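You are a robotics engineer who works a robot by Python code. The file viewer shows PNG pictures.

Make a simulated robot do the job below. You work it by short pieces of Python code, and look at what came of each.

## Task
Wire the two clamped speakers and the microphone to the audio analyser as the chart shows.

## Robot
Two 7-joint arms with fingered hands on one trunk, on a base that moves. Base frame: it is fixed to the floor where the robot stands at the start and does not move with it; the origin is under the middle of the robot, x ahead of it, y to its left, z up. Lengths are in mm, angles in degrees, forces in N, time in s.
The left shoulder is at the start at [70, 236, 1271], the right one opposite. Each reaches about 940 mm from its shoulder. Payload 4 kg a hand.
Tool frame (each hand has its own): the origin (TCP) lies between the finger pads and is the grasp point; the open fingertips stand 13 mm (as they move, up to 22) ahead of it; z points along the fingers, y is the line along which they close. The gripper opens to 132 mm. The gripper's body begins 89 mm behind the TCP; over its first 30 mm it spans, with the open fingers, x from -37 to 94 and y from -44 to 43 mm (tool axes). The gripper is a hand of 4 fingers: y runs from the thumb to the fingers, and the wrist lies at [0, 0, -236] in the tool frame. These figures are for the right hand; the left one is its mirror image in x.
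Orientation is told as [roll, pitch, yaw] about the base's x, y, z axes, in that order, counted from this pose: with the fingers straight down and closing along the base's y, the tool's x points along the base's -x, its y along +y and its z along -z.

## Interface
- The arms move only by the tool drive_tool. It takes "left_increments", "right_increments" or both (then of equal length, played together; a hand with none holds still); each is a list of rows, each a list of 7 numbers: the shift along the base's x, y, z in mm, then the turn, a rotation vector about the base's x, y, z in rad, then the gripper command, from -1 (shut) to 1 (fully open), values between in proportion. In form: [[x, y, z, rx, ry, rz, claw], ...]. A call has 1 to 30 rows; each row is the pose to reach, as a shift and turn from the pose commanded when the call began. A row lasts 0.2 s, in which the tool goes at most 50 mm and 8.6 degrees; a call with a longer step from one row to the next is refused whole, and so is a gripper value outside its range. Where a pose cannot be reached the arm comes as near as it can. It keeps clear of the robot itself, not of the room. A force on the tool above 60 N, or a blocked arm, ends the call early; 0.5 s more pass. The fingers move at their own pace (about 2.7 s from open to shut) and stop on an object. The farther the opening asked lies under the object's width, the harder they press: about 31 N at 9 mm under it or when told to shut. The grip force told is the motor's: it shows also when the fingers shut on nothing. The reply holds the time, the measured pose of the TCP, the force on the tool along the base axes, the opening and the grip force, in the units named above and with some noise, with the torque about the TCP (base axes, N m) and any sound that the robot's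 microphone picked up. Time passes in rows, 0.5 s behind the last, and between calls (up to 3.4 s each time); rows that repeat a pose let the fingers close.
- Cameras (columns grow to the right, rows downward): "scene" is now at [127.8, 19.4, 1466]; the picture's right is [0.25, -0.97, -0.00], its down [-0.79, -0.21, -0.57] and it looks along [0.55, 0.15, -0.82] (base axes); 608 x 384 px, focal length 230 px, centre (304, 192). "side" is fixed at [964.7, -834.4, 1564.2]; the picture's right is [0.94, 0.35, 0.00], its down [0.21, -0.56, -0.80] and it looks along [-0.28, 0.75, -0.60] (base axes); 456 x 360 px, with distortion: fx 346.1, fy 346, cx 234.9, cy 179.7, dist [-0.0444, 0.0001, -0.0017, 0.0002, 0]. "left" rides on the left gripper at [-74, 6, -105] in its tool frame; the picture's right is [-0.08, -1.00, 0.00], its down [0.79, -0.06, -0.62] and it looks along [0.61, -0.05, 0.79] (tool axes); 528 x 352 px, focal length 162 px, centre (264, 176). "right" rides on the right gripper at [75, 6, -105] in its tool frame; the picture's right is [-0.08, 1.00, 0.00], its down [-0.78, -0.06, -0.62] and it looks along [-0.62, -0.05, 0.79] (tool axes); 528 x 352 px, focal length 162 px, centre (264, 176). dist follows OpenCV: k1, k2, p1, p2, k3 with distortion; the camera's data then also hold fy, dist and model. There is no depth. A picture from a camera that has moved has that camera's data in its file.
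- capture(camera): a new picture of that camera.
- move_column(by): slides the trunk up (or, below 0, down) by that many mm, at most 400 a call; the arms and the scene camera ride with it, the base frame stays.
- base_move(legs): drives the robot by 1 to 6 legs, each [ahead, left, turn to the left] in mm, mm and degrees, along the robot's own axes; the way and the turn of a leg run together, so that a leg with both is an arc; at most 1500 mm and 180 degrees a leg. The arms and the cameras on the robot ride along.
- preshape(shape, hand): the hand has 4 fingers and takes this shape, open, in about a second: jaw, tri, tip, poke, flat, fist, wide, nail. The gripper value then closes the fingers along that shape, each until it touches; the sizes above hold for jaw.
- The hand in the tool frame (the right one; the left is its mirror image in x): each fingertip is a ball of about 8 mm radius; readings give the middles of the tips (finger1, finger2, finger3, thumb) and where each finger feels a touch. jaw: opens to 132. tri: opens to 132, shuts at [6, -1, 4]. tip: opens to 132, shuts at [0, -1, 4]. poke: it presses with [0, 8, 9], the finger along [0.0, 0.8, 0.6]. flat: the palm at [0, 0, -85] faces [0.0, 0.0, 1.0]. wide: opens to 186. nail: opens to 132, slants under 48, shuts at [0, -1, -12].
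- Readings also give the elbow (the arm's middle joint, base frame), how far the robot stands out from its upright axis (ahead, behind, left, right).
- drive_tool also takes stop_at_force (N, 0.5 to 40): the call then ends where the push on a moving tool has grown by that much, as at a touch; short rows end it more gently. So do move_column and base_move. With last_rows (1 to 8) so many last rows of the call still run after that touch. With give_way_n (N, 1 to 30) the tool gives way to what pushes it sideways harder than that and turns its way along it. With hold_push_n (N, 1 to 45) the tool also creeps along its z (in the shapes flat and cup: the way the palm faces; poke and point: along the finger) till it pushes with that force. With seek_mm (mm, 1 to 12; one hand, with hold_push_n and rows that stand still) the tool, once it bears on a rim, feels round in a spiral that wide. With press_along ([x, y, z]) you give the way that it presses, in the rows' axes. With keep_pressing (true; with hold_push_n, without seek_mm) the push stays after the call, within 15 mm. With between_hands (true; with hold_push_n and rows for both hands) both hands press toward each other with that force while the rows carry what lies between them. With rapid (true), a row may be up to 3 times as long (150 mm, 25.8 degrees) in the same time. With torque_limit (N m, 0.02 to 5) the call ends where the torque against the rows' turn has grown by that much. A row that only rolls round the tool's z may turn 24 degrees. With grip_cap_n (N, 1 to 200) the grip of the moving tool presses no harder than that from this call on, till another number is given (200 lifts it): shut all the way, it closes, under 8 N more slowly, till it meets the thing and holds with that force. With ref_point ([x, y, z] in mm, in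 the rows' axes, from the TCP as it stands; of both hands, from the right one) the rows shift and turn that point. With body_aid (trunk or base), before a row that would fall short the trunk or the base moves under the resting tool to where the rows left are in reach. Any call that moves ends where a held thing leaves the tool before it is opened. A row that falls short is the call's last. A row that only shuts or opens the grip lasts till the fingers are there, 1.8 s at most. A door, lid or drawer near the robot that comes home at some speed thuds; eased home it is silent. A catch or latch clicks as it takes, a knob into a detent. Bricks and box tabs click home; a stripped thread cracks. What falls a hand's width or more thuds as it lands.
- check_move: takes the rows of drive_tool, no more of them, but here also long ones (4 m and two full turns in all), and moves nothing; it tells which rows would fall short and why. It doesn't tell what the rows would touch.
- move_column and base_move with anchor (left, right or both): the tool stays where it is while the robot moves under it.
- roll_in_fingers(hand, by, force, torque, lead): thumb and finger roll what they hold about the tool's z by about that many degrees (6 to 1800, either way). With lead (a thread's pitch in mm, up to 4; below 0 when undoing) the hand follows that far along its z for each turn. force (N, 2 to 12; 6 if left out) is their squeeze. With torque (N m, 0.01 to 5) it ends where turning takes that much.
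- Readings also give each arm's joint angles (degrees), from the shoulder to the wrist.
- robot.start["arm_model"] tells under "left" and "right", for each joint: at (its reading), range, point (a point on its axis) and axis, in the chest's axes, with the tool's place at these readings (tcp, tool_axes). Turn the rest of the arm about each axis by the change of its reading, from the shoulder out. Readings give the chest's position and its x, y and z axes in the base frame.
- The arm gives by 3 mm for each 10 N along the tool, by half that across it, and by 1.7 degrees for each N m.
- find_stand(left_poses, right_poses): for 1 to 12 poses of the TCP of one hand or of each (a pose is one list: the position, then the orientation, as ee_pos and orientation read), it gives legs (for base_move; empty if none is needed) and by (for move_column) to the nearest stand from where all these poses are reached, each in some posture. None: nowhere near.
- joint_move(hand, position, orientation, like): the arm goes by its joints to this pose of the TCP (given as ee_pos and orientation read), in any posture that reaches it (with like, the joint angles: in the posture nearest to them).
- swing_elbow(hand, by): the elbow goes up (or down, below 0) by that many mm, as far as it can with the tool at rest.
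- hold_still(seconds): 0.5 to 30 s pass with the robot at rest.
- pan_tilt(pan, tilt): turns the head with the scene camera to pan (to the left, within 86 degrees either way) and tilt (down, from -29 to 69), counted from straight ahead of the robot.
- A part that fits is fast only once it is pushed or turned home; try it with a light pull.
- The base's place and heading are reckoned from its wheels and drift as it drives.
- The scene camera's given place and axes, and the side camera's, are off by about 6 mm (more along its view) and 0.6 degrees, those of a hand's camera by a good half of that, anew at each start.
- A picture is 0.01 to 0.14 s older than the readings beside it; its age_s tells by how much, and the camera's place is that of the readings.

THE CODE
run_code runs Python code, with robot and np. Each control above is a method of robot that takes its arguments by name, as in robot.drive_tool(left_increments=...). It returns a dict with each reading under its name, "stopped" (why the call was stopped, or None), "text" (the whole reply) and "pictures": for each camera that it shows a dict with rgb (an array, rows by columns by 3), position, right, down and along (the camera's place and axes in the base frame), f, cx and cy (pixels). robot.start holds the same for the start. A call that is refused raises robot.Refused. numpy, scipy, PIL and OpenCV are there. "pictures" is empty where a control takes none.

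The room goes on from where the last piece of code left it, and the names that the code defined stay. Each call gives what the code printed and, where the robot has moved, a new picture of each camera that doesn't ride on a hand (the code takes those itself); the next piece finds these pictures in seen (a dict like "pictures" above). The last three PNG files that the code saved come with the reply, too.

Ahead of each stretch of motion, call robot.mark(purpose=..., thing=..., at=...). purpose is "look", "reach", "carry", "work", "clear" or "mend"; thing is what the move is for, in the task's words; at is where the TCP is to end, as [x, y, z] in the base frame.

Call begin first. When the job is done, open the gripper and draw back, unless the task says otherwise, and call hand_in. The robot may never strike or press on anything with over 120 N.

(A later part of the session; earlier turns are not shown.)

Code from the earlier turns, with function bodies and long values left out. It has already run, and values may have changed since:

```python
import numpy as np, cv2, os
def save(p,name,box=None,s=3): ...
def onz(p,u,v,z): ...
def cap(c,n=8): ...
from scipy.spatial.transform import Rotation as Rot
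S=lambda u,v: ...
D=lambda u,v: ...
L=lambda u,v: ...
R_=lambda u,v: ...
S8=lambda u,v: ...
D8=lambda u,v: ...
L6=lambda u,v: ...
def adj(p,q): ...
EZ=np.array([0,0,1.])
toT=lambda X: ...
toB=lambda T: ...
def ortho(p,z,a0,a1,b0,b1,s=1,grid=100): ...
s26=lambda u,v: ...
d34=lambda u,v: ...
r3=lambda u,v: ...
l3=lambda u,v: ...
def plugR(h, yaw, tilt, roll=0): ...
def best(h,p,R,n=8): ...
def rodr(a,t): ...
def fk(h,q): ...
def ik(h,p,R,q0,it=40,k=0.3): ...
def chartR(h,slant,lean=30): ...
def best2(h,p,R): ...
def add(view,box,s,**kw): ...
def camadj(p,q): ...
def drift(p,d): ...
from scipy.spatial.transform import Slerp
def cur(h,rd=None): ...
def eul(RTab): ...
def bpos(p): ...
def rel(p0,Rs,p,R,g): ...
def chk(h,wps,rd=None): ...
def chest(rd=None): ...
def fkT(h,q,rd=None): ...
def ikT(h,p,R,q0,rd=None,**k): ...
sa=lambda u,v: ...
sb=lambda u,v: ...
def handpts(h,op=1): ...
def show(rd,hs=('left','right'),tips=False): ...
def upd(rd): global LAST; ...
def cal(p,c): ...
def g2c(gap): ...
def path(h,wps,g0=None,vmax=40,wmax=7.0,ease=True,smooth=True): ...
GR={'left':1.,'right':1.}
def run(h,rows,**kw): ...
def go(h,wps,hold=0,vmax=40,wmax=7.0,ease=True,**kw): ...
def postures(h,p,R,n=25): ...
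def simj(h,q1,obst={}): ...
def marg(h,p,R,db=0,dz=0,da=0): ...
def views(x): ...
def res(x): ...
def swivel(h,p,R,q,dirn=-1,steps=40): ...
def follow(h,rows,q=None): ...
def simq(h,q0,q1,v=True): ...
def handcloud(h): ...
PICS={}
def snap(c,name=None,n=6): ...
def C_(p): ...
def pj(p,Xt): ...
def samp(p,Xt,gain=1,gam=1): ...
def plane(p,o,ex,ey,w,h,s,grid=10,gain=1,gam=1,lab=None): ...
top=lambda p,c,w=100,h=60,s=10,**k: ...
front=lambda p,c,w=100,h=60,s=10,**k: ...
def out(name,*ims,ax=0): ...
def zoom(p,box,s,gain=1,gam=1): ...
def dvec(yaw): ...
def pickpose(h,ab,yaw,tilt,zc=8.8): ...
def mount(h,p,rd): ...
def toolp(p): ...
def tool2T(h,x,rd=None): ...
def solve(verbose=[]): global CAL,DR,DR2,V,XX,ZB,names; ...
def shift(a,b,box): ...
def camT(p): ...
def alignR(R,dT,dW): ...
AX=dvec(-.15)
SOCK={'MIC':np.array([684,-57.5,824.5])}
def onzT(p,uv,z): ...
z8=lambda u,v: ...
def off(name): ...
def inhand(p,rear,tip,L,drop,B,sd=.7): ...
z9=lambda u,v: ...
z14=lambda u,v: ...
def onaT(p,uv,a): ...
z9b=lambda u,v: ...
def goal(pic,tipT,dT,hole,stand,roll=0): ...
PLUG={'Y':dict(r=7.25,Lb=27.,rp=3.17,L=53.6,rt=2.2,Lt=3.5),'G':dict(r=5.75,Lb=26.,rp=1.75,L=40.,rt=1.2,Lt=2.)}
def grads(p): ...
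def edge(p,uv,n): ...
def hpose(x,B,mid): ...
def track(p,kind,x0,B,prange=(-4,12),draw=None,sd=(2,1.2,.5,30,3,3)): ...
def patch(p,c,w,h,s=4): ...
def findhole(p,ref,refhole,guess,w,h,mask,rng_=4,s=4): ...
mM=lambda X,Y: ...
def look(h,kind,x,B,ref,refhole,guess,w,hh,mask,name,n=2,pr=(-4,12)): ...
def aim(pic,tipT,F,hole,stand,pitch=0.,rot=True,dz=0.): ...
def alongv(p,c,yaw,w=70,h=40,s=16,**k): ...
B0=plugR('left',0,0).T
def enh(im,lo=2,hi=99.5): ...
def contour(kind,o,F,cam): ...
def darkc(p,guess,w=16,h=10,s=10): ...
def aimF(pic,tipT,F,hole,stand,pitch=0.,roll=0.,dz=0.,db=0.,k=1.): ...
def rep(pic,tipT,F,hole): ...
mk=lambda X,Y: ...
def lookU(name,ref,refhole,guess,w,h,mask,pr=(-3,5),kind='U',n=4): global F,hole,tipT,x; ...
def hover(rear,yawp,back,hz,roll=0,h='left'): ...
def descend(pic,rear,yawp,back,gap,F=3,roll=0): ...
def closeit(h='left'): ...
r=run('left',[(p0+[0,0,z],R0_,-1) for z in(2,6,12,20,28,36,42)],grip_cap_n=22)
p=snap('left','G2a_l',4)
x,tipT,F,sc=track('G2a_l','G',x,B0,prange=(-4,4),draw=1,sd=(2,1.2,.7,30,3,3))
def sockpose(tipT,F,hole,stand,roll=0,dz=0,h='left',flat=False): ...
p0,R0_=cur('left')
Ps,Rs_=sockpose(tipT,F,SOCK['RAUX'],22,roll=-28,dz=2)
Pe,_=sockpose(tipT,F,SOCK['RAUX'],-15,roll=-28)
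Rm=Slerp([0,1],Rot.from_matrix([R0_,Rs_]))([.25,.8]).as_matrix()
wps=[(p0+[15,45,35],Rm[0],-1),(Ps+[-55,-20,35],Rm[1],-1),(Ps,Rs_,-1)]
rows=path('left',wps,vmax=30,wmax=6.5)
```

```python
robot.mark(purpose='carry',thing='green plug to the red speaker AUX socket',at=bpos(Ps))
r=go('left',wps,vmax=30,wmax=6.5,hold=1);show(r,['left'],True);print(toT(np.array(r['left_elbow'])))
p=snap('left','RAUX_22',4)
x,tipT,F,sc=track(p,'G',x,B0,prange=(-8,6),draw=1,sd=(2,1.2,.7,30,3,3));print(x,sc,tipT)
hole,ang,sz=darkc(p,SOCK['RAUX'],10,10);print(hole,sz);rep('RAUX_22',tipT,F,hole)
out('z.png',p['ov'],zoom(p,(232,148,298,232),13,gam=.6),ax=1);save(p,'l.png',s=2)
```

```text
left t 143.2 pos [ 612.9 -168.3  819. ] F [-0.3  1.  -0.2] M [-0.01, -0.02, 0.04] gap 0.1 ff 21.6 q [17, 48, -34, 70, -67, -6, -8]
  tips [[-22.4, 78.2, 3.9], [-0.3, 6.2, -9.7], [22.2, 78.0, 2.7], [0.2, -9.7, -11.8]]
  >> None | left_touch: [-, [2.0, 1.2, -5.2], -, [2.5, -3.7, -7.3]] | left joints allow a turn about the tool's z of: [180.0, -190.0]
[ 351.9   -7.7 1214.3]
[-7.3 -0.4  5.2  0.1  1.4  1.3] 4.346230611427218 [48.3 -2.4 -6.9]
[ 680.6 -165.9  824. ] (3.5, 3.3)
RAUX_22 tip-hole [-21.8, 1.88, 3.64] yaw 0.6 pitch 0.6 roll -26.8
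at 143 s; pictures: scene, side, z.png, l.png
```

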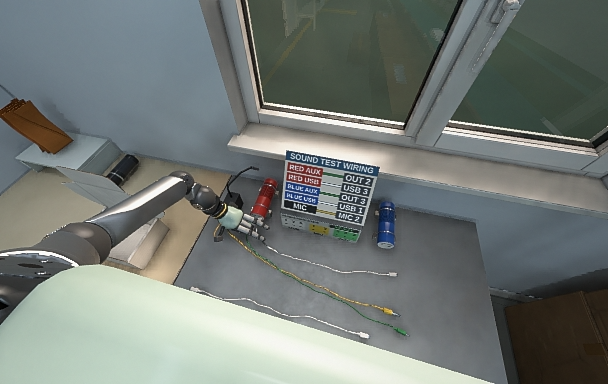

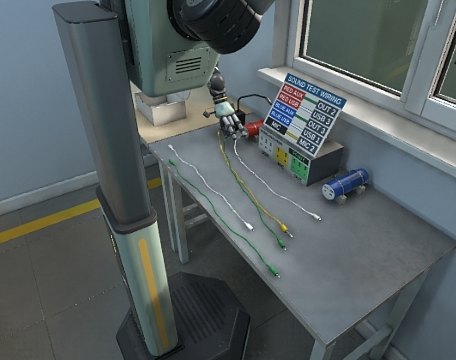

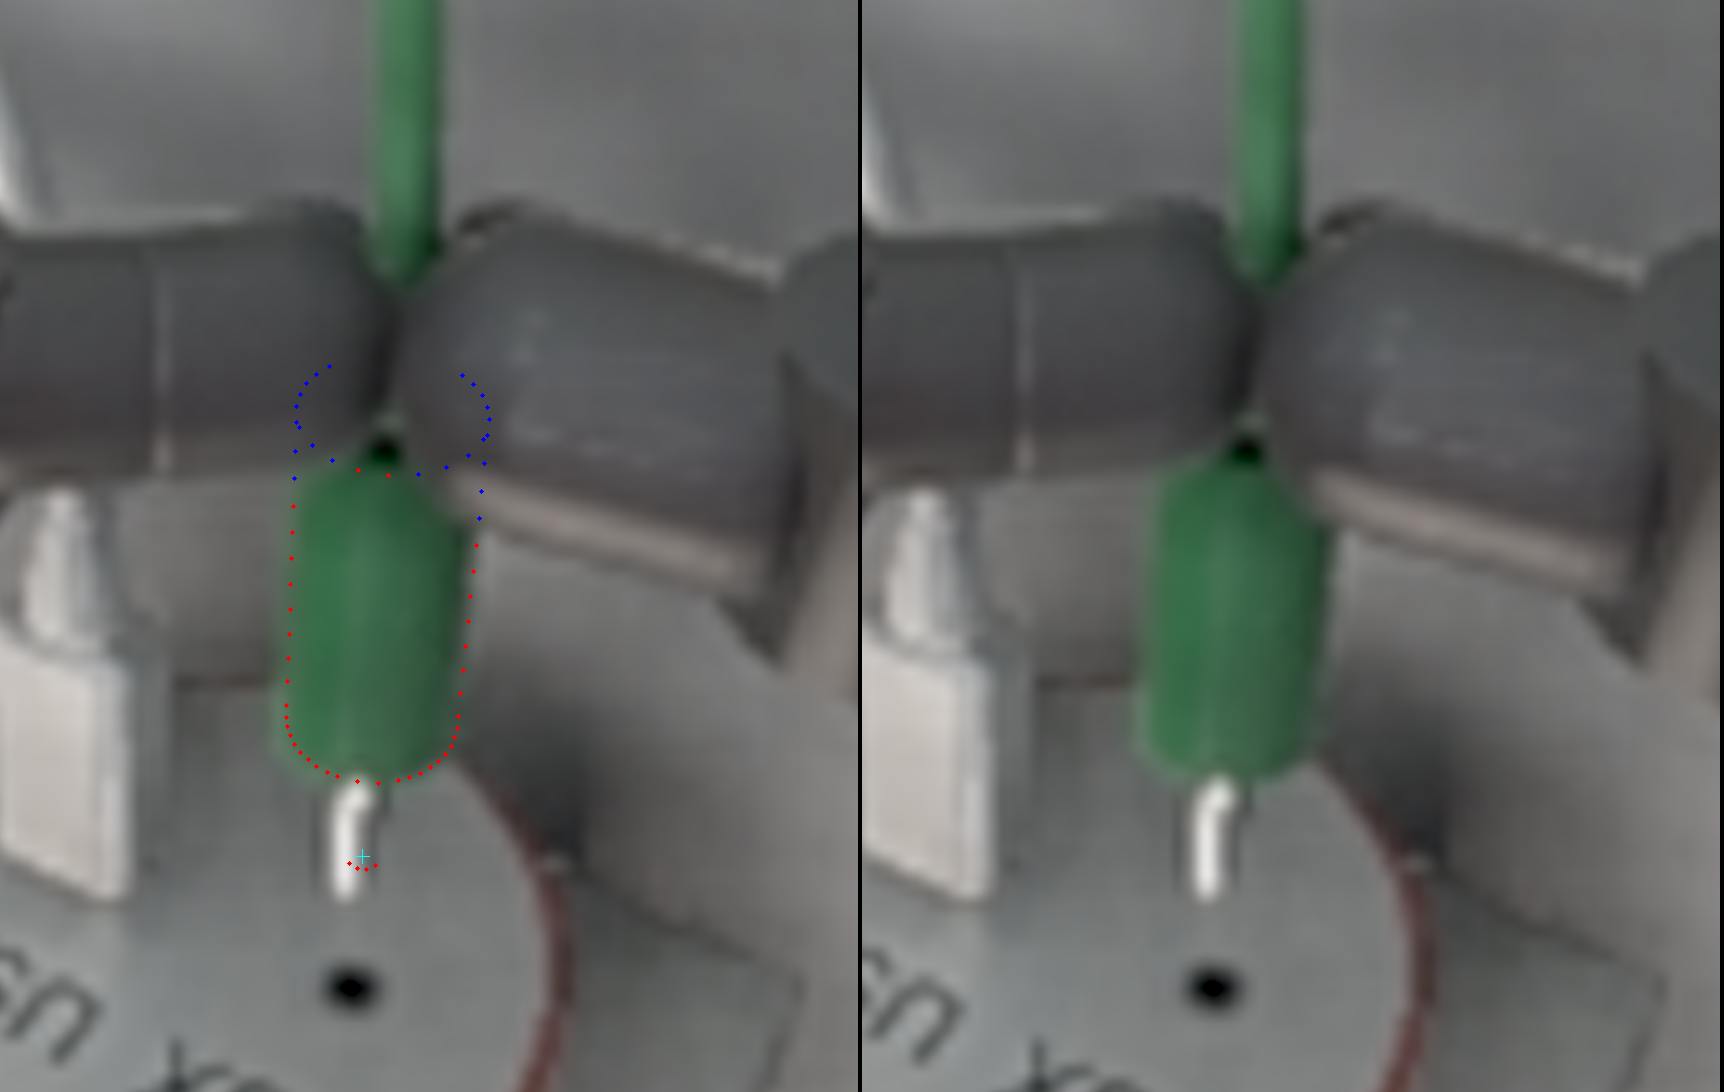

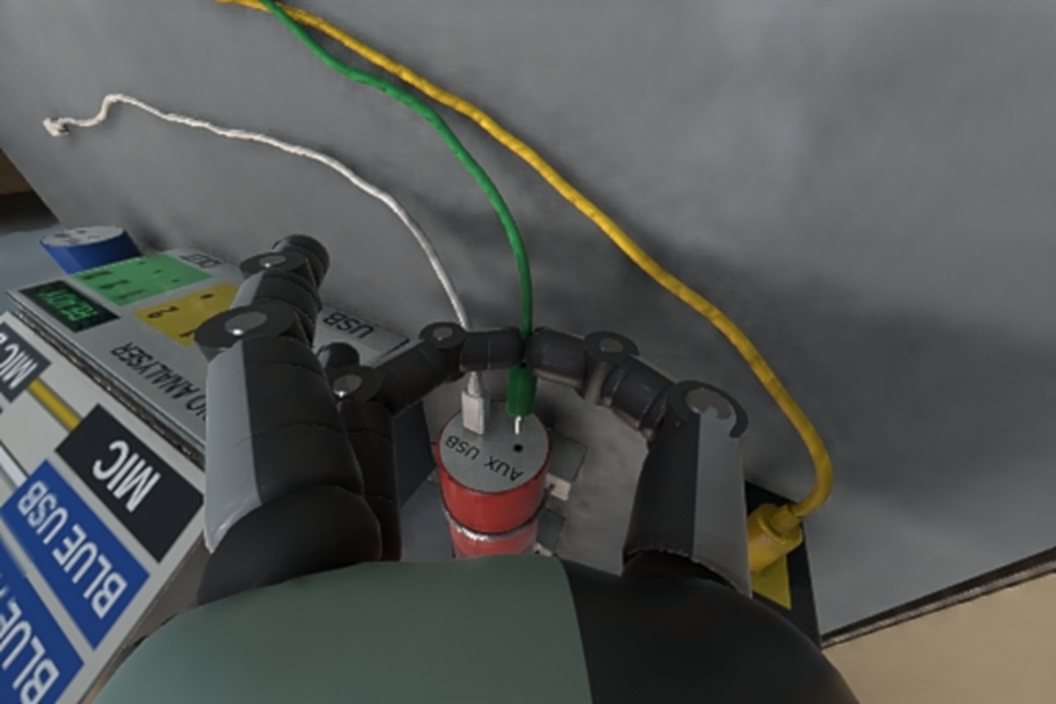

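```python
def st(im,lo=2,hi=98):
    a,b=np.percentile(im,[lo,hi]);return np.clip((im.astype(float)-a)/(b-a)*255,0,255).astype(np.uint8)
ims=[st(alongv(C_(n),np.array(c)+35*dvec(89.7),89.7,40,16,26)) for n,c in(('G2a_h',[408.3,-343.5,786]),('G2a_0',[408.3,-343.5,786]),('G2a_c',[408.3,-343.5,786]))]
out('z.png',*ims)
out('z2.png',*[st(zoom(PICS[n],(250,200,270,228),30)) for n in('G2a_c','G2a_l','RAUX_22')],ax=1)
```

```text
at 143 s; pictures: z.png, z2.png
```

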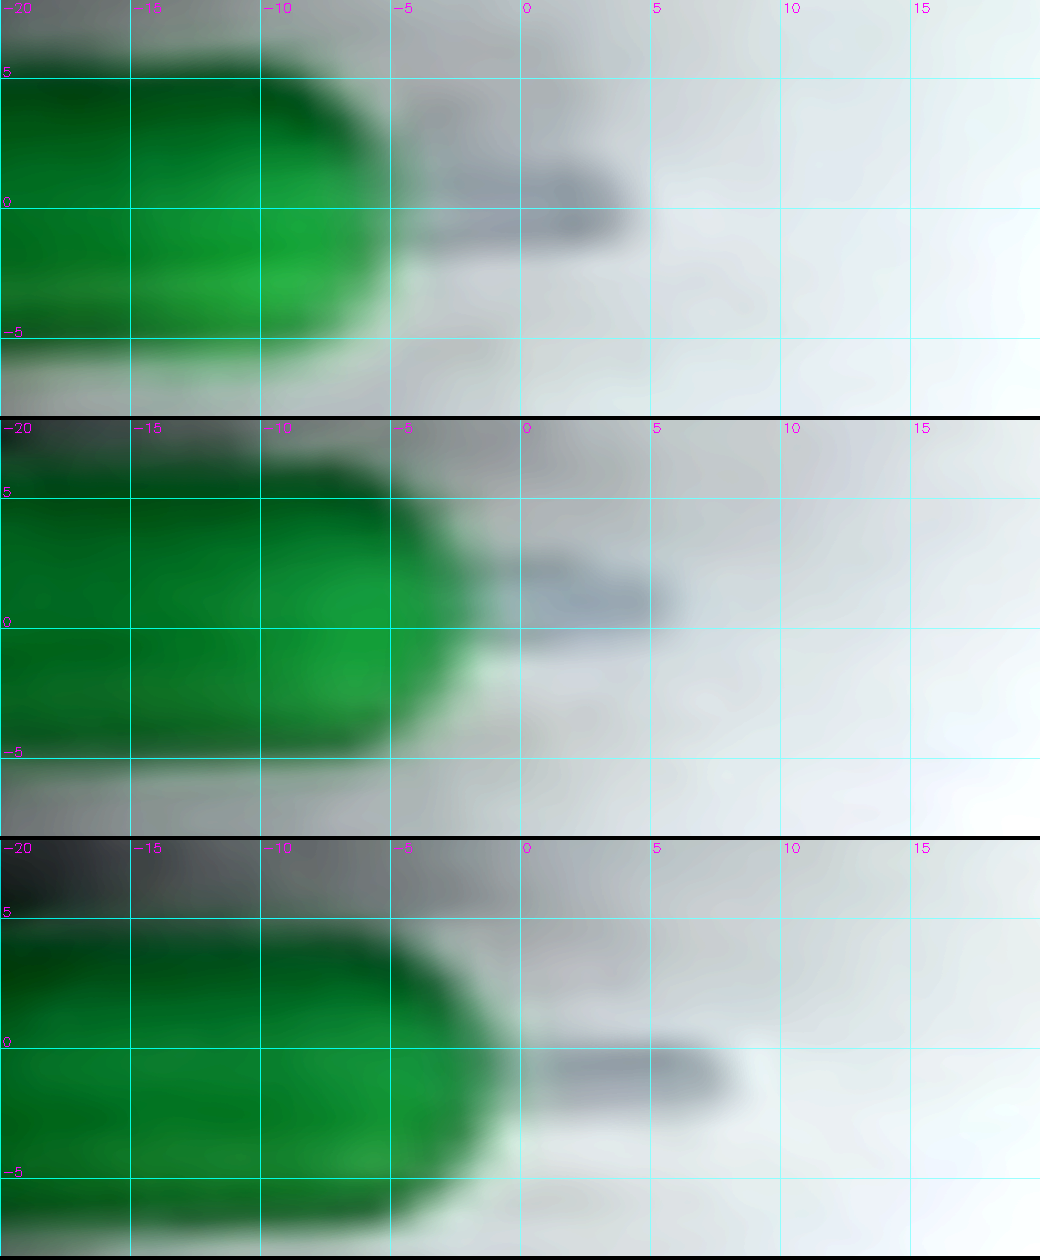

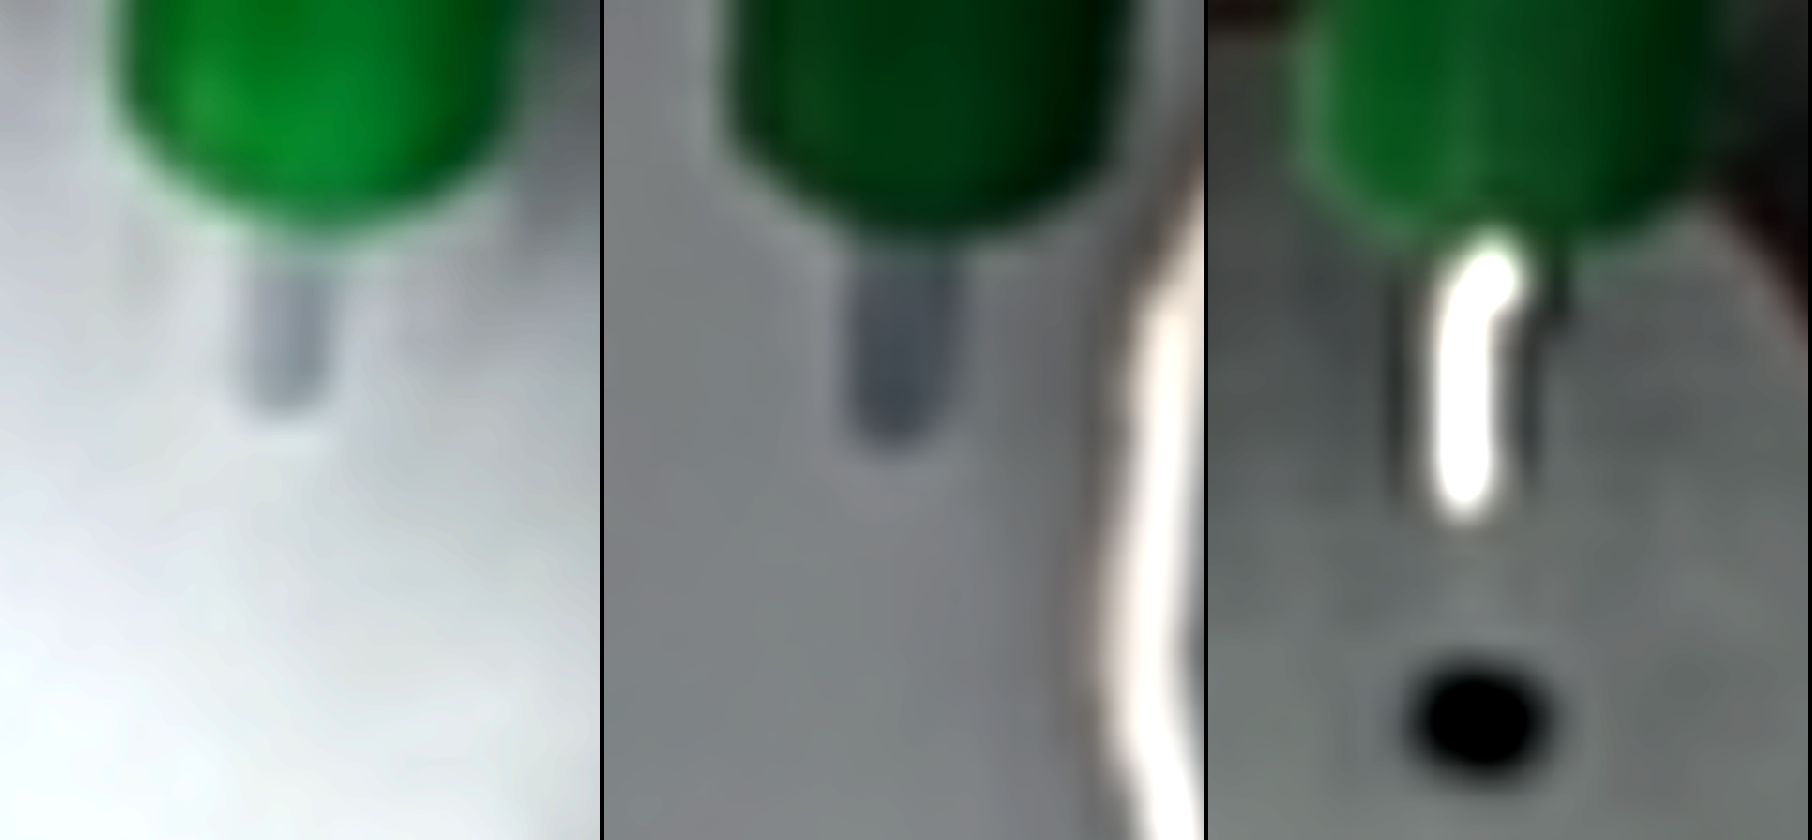

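```python
def aimG(pic,tipT,F,hole,stand,dz=0,db=0,pitch=0,rot=True):
    P,R=aim(pic,tipT,F,hole+[0,db,0],stand,pitch=pitch,rot=rot,dz=dz);p,R0=cur('left');print('shift',(P-p).round(2).tolist(),'turn',np.degrees(Rot.from_matrix(R@R0.T).as_rotvec()).round(1).tolist());return P,R
holeA=hole.copy()
P,R=aimG('RAUX_22',tipT,F,hole,4.5,rot=False)
r=go('left',[(P,R,-1)],vmax=8,hold=1);show(r,['left'],True)
mkA=lambda X,Y:(np.hypot(X-13,Y)<28)&(Y>-2.5+0*X)&((Y>3)|(abs(X)<4))
def lookG(name,ref,refhole,guess,w,h,mask,pr=(-3,4),n=4):
    global x,tipT,F,hole
    p=snap('left',name,n);x,tipT,F,sc=track(p,'G',x,B0,prange=pr,draw=1,sd=(1,1,.5,3,2,3))
    hole,cs=findhole(name,ref,refhole,guess,w,h,mask);print(x,'sc %.1f %.2f'%(sc,cs),hole);rep(name,tipT,F,hole)
    out('z.png',p['ov'],zoom(p,(232,148,298,232),13,gam=.6),ax=1)
lookG('RAUX_4','RAUX_22',holeA,holeA,70,50,mkA)
print(darkc('RAUX_4',hole,6,6))
```

```text
shift [17.3, -1.87, -3.64] turn [0.0, -0.0, 0.0]
left t 144.4 pos [ 629.9 -169.6  814.2] F [-0.3 -1.2 -0.5] M [-0.02, -0.03, 0.02] gap 0.1 ff 22.0 q [21, 45, -36, 65, -68, -6, -10]
  tips [[-22.4, 78.2, 3.9], [-0.3, 6.2, -9.7], [22.2, 78.0, 2.7], [0.2, -9.7, -11.8]]
  >> None | left_touch: [-, [2.0, 0.7, -5.0], -, [1.8, -4.1, -6.9]] | left joints allow a turn about the tool's z of: [180.0, -190.0]
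[-7.3 -0.3  5.3  0.3  1.1  1.5] sc 4.2 0.92 [ 680.6 -164.2  822.9]
RAUX_4 tip-hole [-4.42, -0.09, -1.51] yaw 0.5 pitch 0.9 roll -26.5
(array([ 680.6, -164.2,  823.3]), 18.7, (3.4, 2.9))
at 144 s; pictures: scene, side, z.png
```

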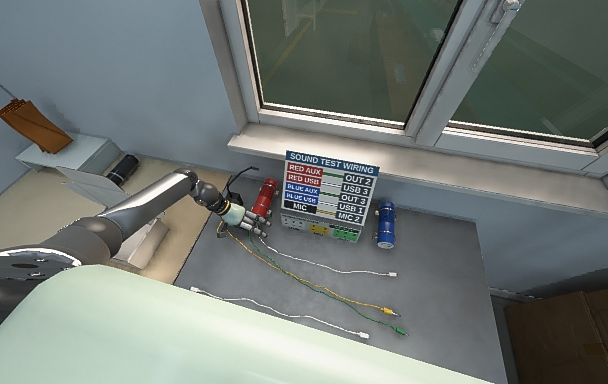

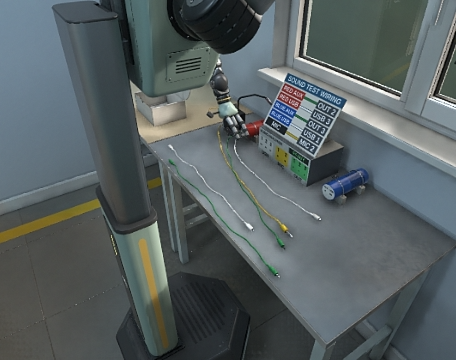

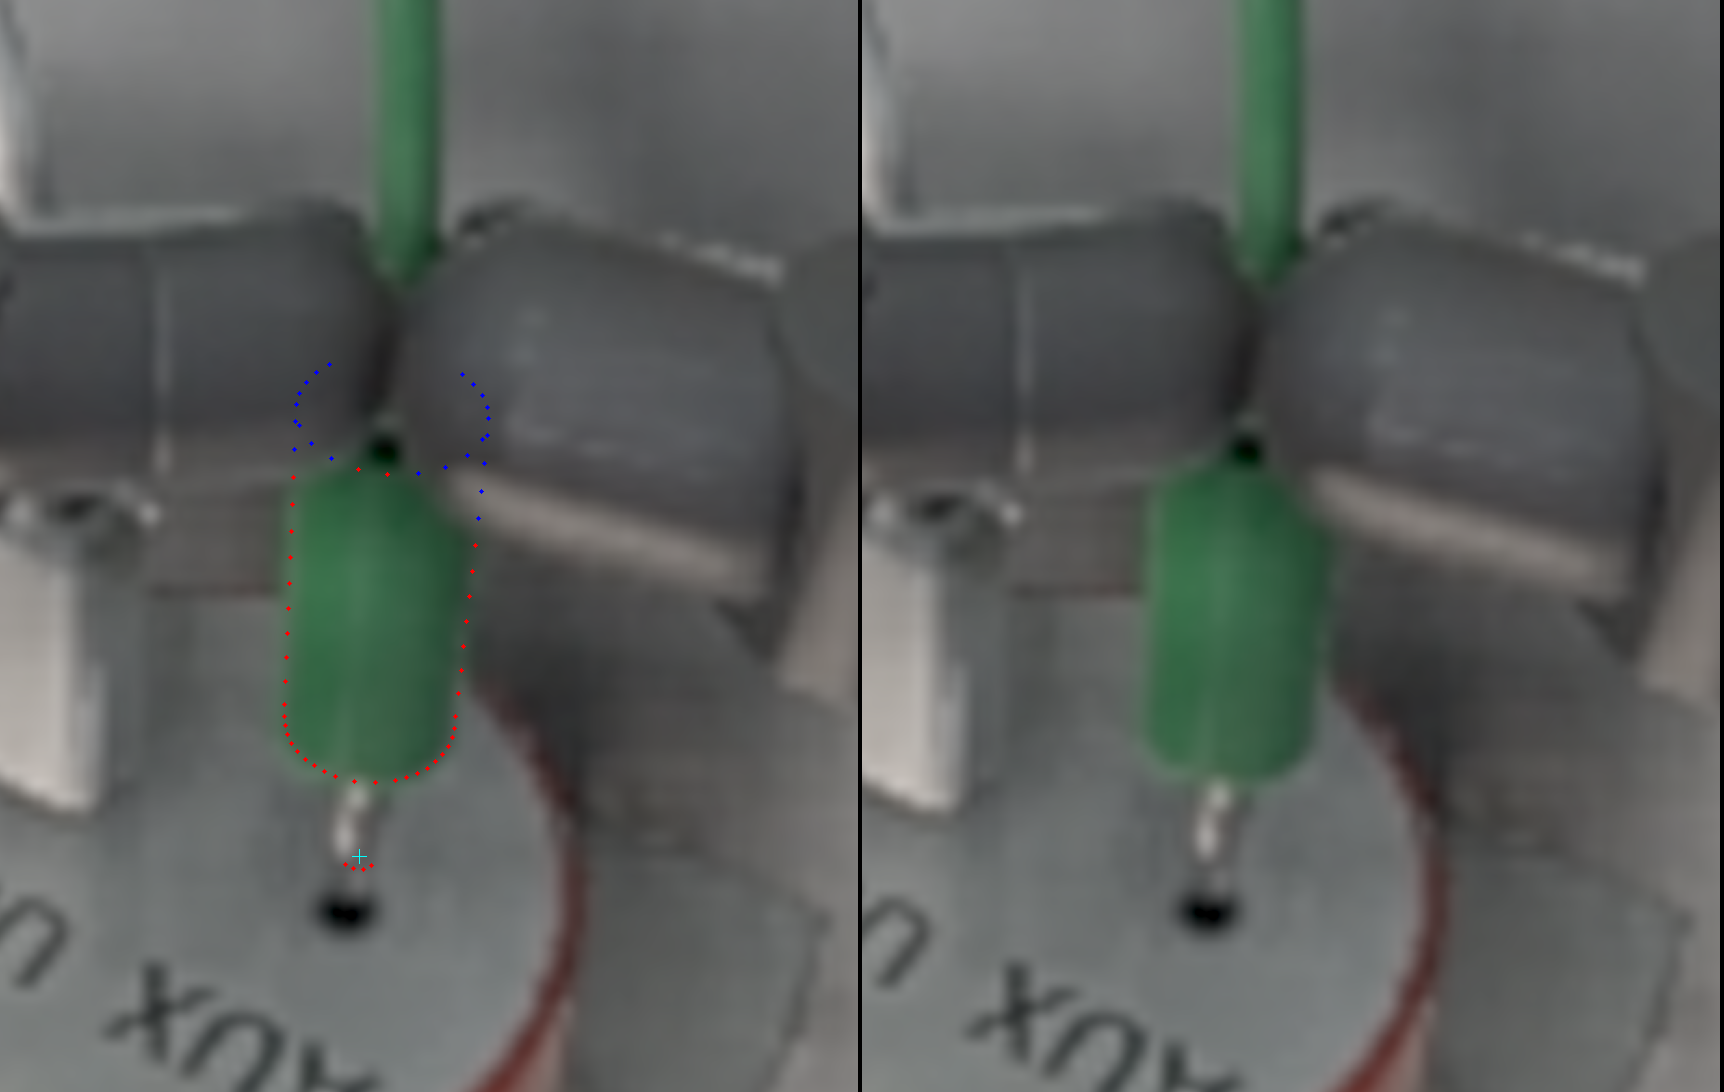

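```python
PLUG['G'].update(L=43.5)
p0,R0_=cur('left');up=-R0_[:,2]
robot.mark(purpose='work',thing='green plug into the red speaker AUX socket',at=bpos(p0+AX*18))
rows=[(p0+up*1.2+AX*s,R0_,-1) for s in (0,1,2,3,4,5,6.5,8,10,12)]
r=run('left',rows,stop_at_force=2.5);show(r,['left'],True)
lookG('RAUX_1','RAUX_22',holeA,holeA,70,50,lambda X,Y:(np.hypot(X-13,Y)<28)&(Y>4))
```

```text
left t 146.9 pos [ 636.6 -170.   814.8] F [-0.7  0.4 -1.3] M [-0.02, -0.02, 0.03] gap 0.1 ff 21.6 q [22, 45, -36, 63, -68, -6, -10]
  tips [[-22.4, 78.2, 3.9], [-0.3, 6.2, -9.7], [22.2, 78.0, 2.7], [0.2, -9.7, -11.8]]
  >> stopped in row 10 (left hand): the force on the tool changed by as much as was asked; the commanded pose now lies on the row's line, as far along as the tool got | left_touch: [-, [2.2, 1.4, -4.7], -, [2.2, -3.6, -5.3]] | left joints allow a turn about the tool's z of: [210.0, -200.0] | stopped in row 10 (left hand): the force on the tool changed by as much as was asked; the commanded pose now lies on the row's line, as far along as the tool got
[-7.4 -0.1  5.4  0.6  0.8  1.6] sc 4.2 0.90 [ 680.6 -164.5  823.7]
RAUX_1 tip-hole [5.41, -1.02, -1.32] yaw 0.3 pitch 1.2 roll -26.4
at 147 s; pictures: scene, side, z.png
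```

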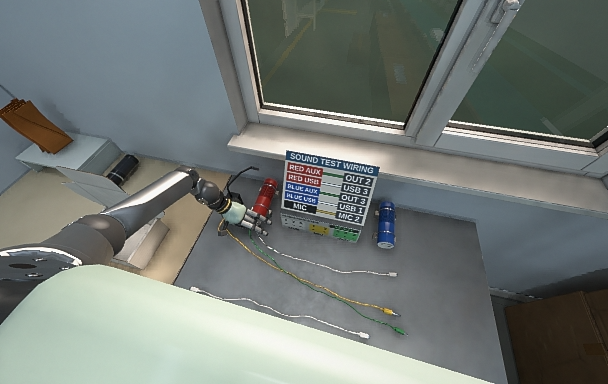

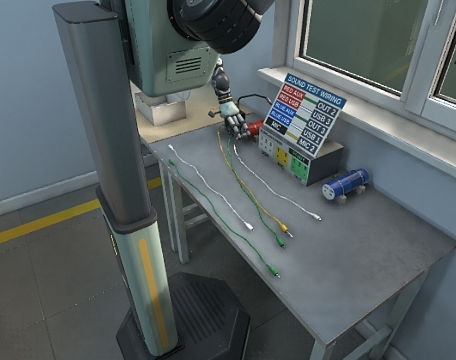

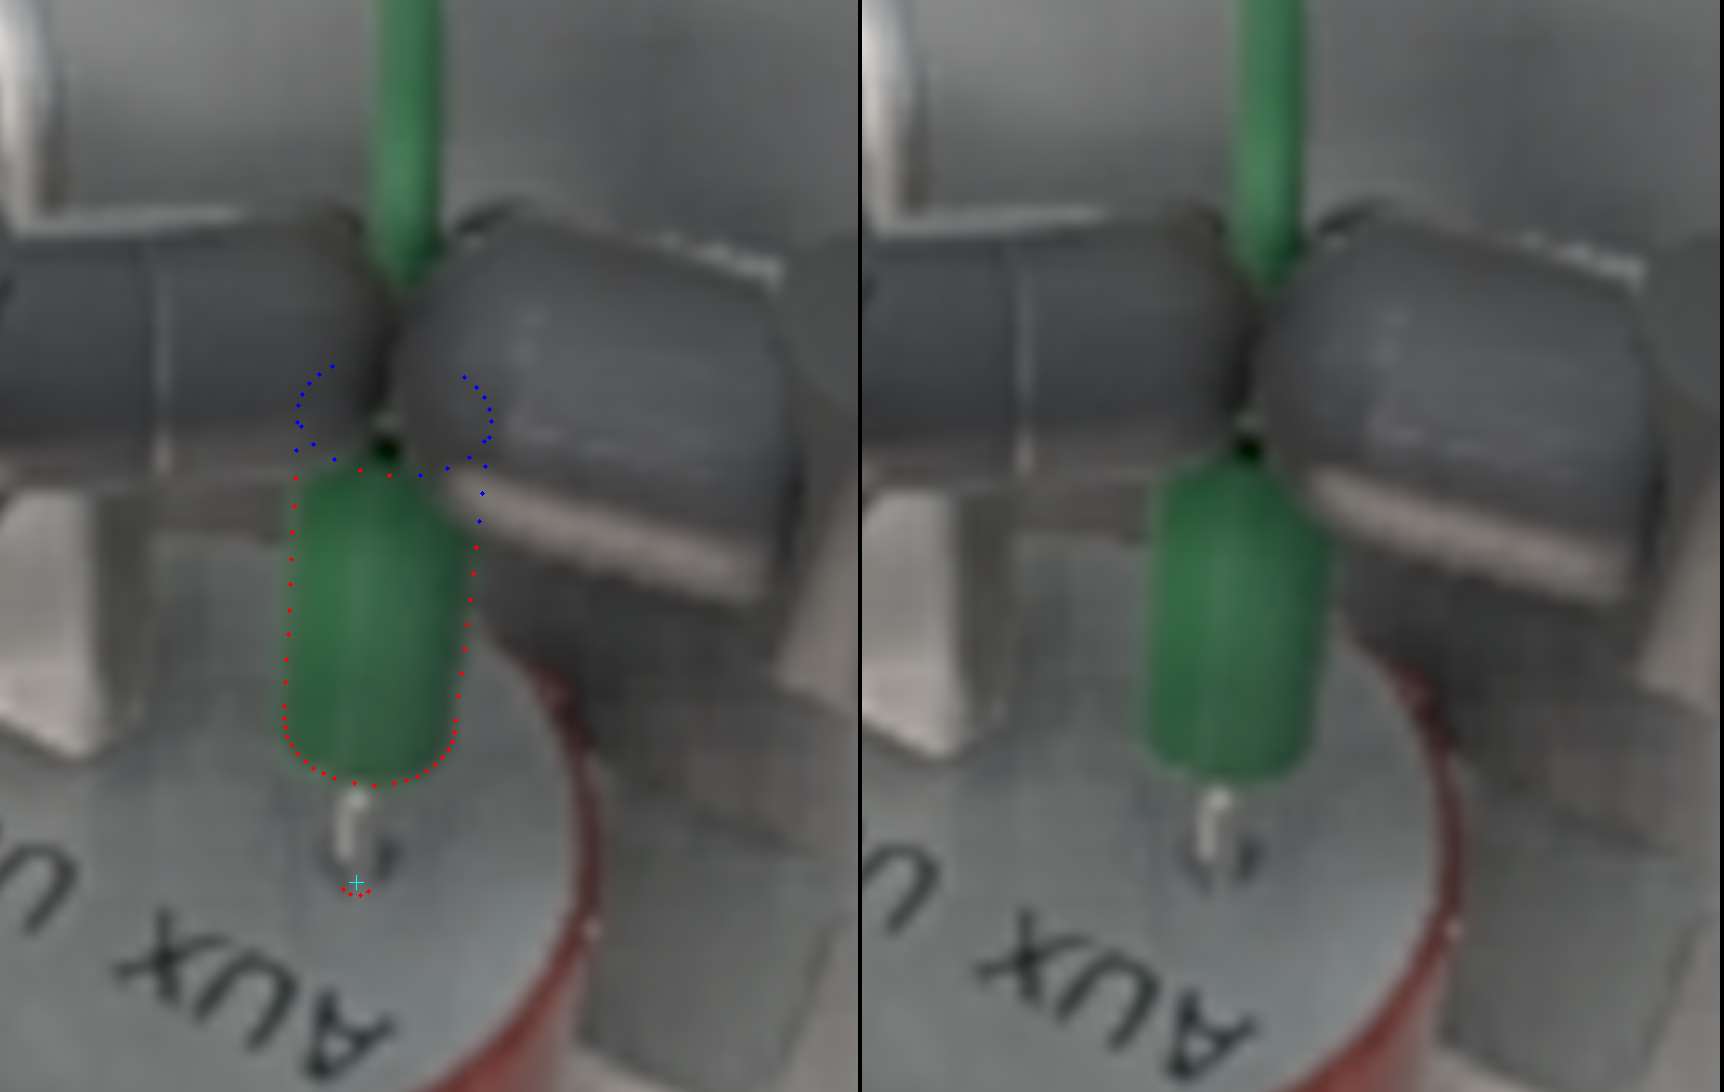

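```python
p0,R0_=cur('left')
rows=[(p0+AX*s+np.array([0,.4,.3]),R0_,-1) for s in np.arange(2,26.1,2)]
r=run('left',rows,stop_at_force=16);show(r,['left'],True)
lookG('RAUX_h','RAUX_22',holeA,holeA,70,50,lambda X,Y:(np.hypot(X-13,Y)<28)&(Y>6))
```

```text
left t 148.8 pos [ 637.9 -170.9  811.5] F [-1.6 -0.2  0.1] M [-0.0, 0.02, 0.02] gap 0.1 ff 22.2 q [24, 44, -37, 61, -68, -6, -11]
  tips [[-22.4, 78.2, 3.9], [-0.3, 6.2, -9.7], [22.2, 78.0, 2.7], [0.2, -9.7, -11.8]]
  >> stopped in row 7 (left hand): the force on the tool changed by as much as was asked; the commanded pose now lies on the row's line, as far along as the tool got | left_touch: [-, [2.5, 0.9, -5.0], -, [2.7, -3.9, -6.0]] | left joints allow a turn about the tool's z of: [210.0, -200.0] | stopped in row 7 (left hand): the force on the tool changed by as much as was asked; the commanded pose now lies on the row's line, as far along as the tool got
[-8.  -0.1  5.3 -1.9 -1.1  1.2] sc 3.9 0.93 [ 680.6 -165.5  822.6]
RAUX_h tip-hole [7.43, -2.3, -4.44] yaw -3.0 pitch -0.5 roll -26.7
at 149 s; pictures: scene, side, z.png
```

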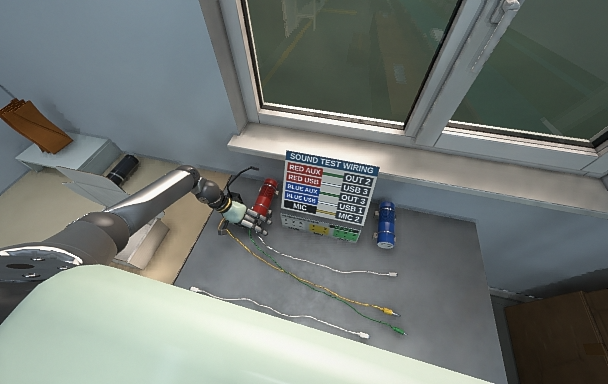

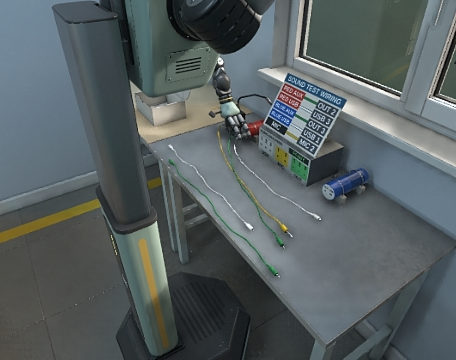

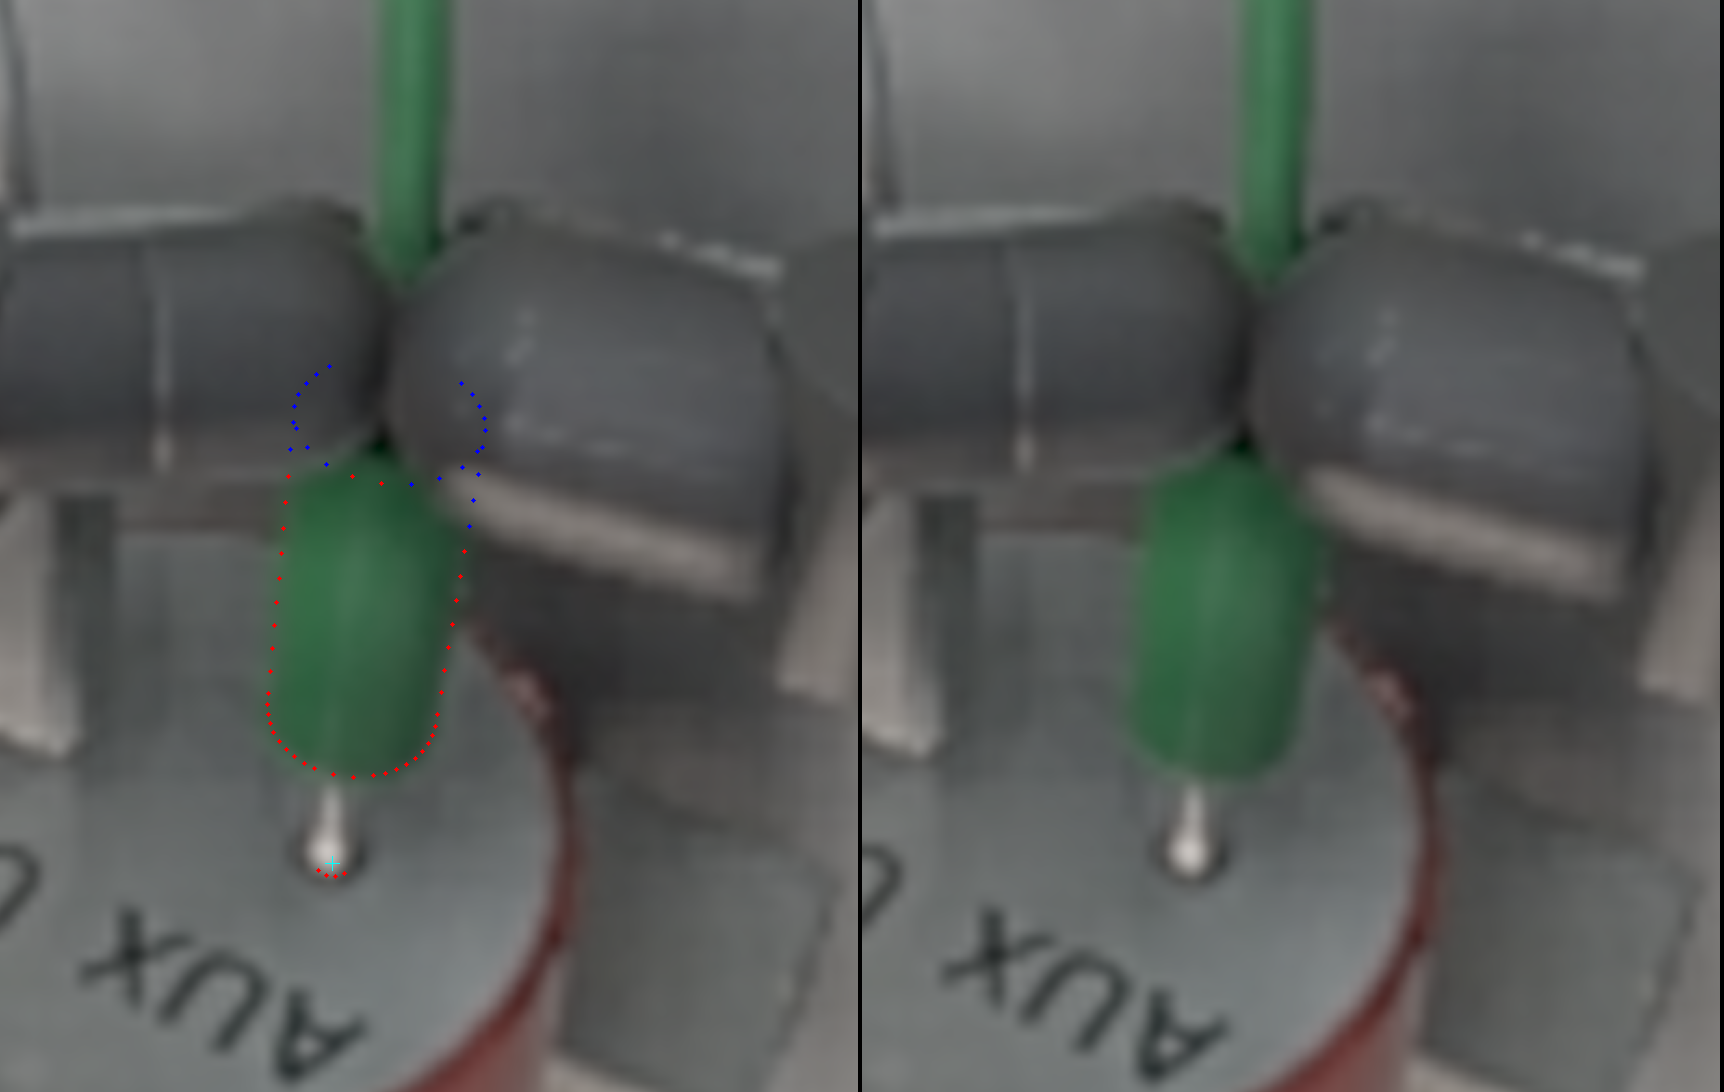

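```python
for n in('RAUX_22','RAUX_4','RAUX_1','RAUX_h'):
    pt,Rt=toolp(n);print(n,pt,np.degrees(Rot.from_matrix(Rt@toolp('RAUX_22')[1].T).as_rotvec()).round(2).tolist(),cur('left',PICS[n]['rd'])[0])
out('z2.png',*[zoom(PICS[n],(250,200,270,228),30,gam=.8) for n in('RAUX_4','RAUX_1','RAUX_h')],ax=1)
s=snap('scene','sc6',4);d=snap('side','sd6',4)
out('z.png',zoom(s,(200,165,300,255),9),zoom(d,(200,80,290,170),9),ax=1)
```

```text
RAUX_22 [ 610.6 -168.6  821.7] [0.0, 0.0, 0.0] [ 612.9 -168.3  819. ]
RAUX_4 [ 628.  -168.8  815.3] [-0.0, 0.01, 0.07] [ 629.9 -169.6  814.2]
RAUX_1 [ 635.1 -170.   816.1] [0.05, 0.08, 0.01] [ 636.6 -170.   814.8]
RAUX_h [ 636.5 -169.4  813.2] [0.1, 0.58, -0.36] [ 637.9 -170.9  811.5]
at 149 s; pictures: z2.png, z.png
```

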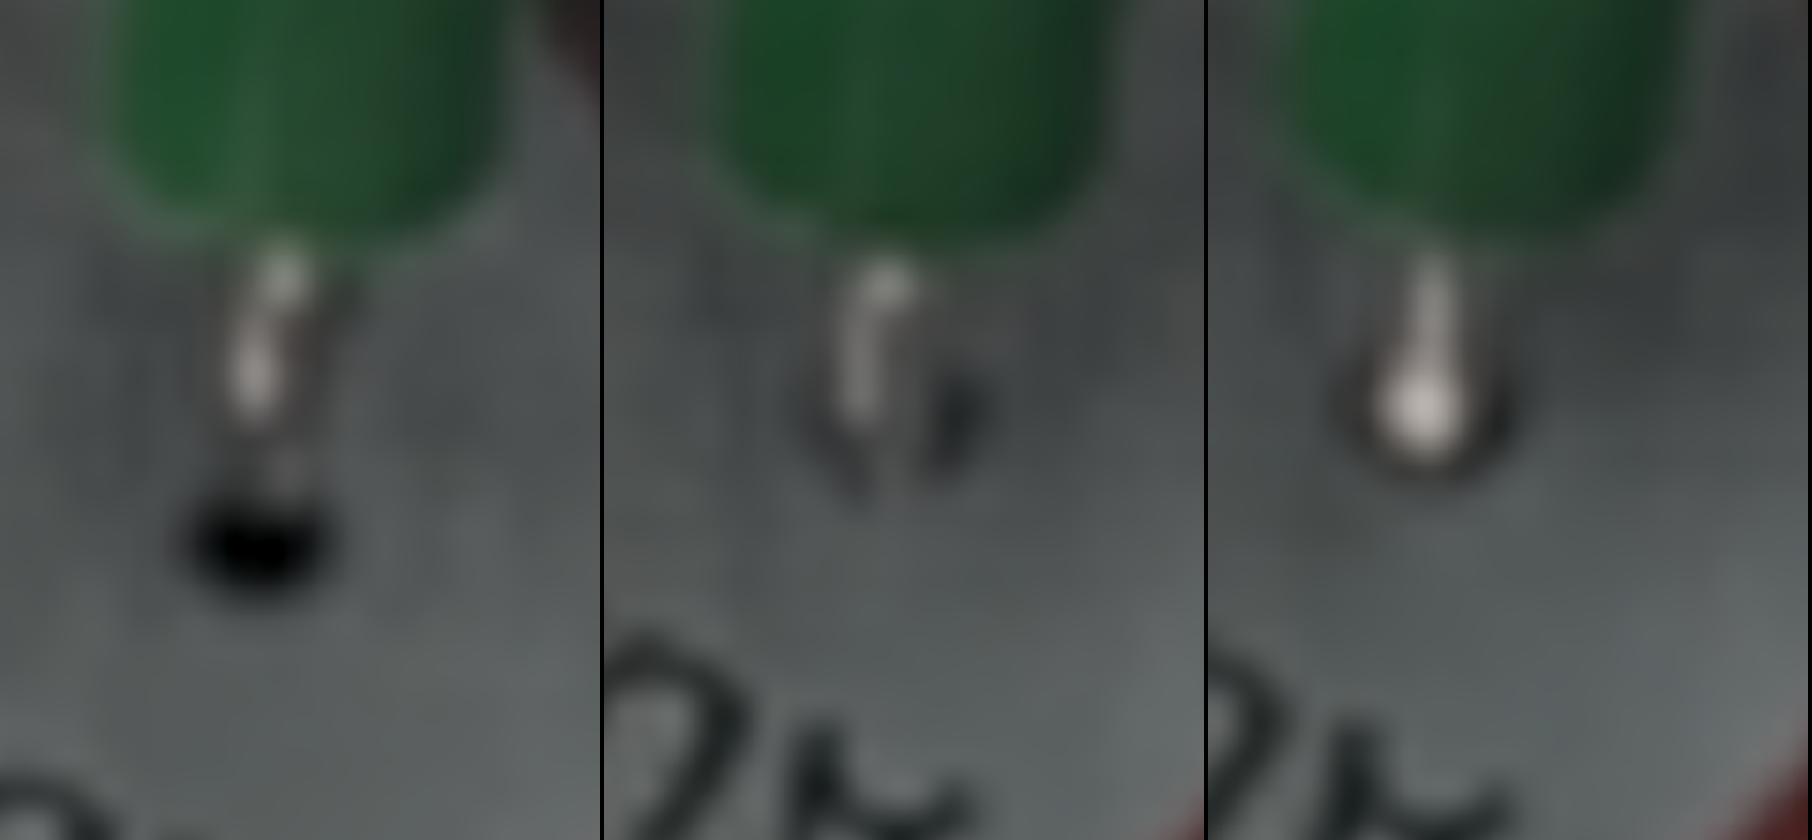

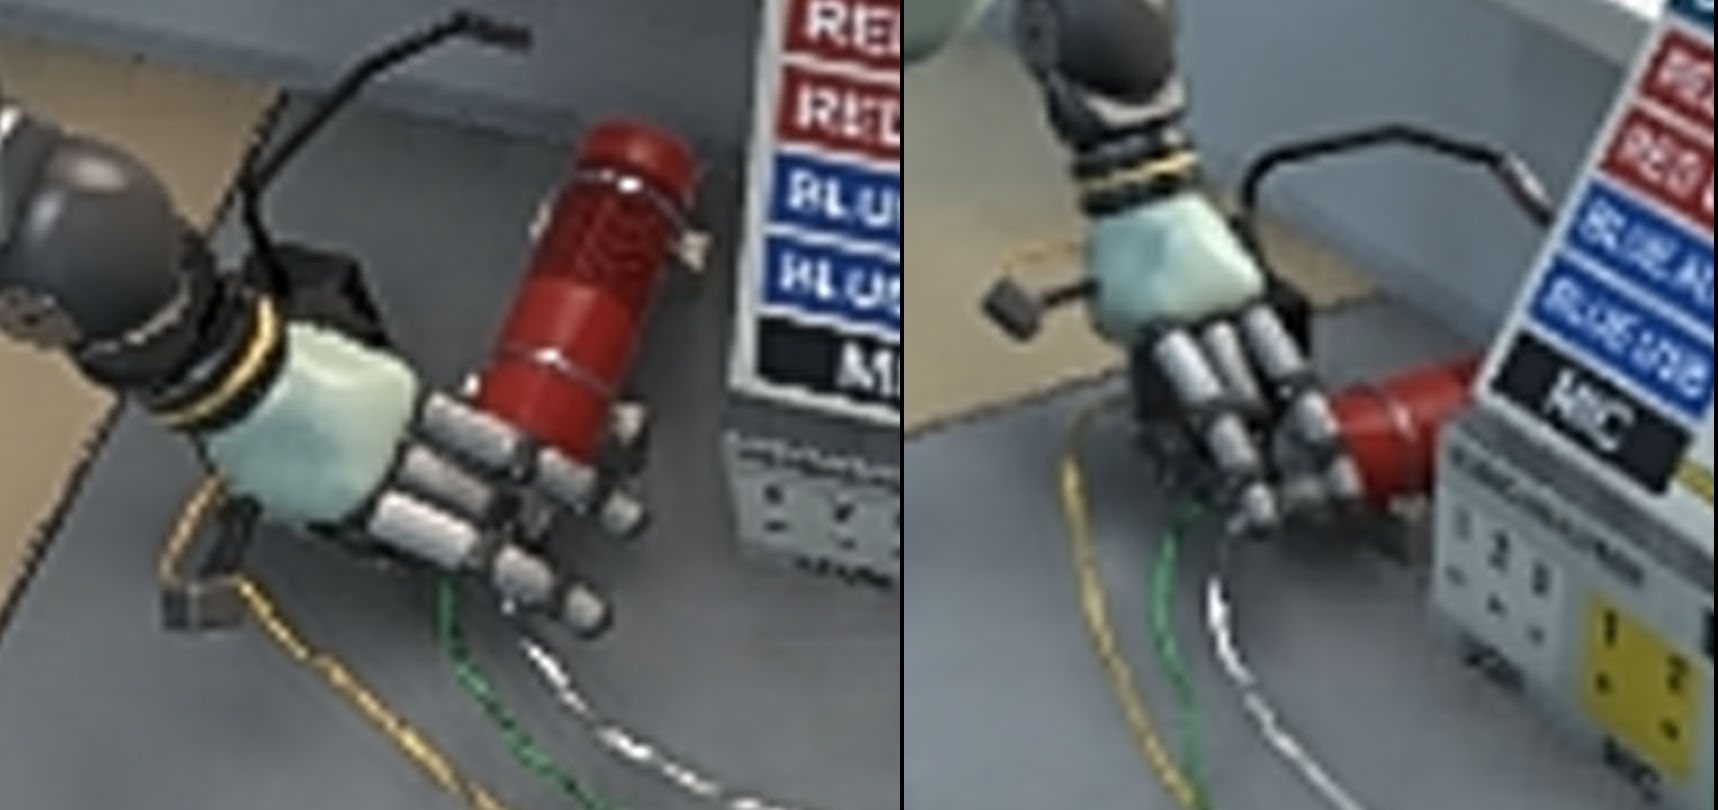

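```python
refA=darkc('RUSB_25',SOCK['RAUX'],10,10)[0]
from scipy.optimize import minimize
def facefit(pic,ref,refc,w,h,mask,g0):
    T_,X,Y=patch(PICS[ref],refc,w,h,3);M=mask(X,Y)
    f=lambda A:(cv2.GaussianBlur(A,(0,0),1.5)-cv2.GaussianBlur(A,(0,0),7))[M].ravel()
    t=f(T_);t=t/np.linalg.norm(t)
    def c(v):
        u=f(patch(PICS[pic],v,w,h,3)[0]);return -(u@t)/np.linalg.norm(u)
    s=minimize(c,g0,method='Nelder-Mead',options=dict(initial_simplex=np.vstack([g0,g0+np.array([[2,0,-1.6],[0,.5,0],[0,0,.5]])]),xatol=.02,fatol=1e-5))
    return s.x.round(2).tolist(),round(-s.fun,3)
mF=lambda X,Y:(np.hypot(X-13,Y)<32)&((Y>6)|((X<-7)&(Y>-8)))&(X<36)
for n in('RUSB_3','RUSB_2','RUSB_1','RUSB_0','RUSB_p','RAUX_22','RAUX_4','RAUX_1','RAUX_h'):
    print(n,facefit(n,'RUSB_25',refA,92,70,mF,np.array([680.6,-165,822.5])))
```

```text
RUSB_3 ([681.29, -165.09, 822.17], np.float64(0.836))
RUSB_2 ([681.73, -164.09, 821.04], np.float64(0.797))
RUSB_1 ([682.09, -163.8, 822.19], np.float64(0.816))
RUSB_0 ([681.4, -164.8, 822.41], np.float64(0.807))
RUSB_p ([682.16, -164.66, 821.22], np.float64(0.764))
RAUX_22 ([679.4, -165.14, 824.63], np.float64(0.807))
RAUX_4 ([680.58, -163.92, 822.82], np.float64(0.801))
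RAUX_1 ([681.33, -164.49, 823.15], np.float64(0.801))
RAUX_h ([680.12, -164.95, 822.76], np.float64(0.801))
at 149 s; pictures: none, as the robot has not moved
```

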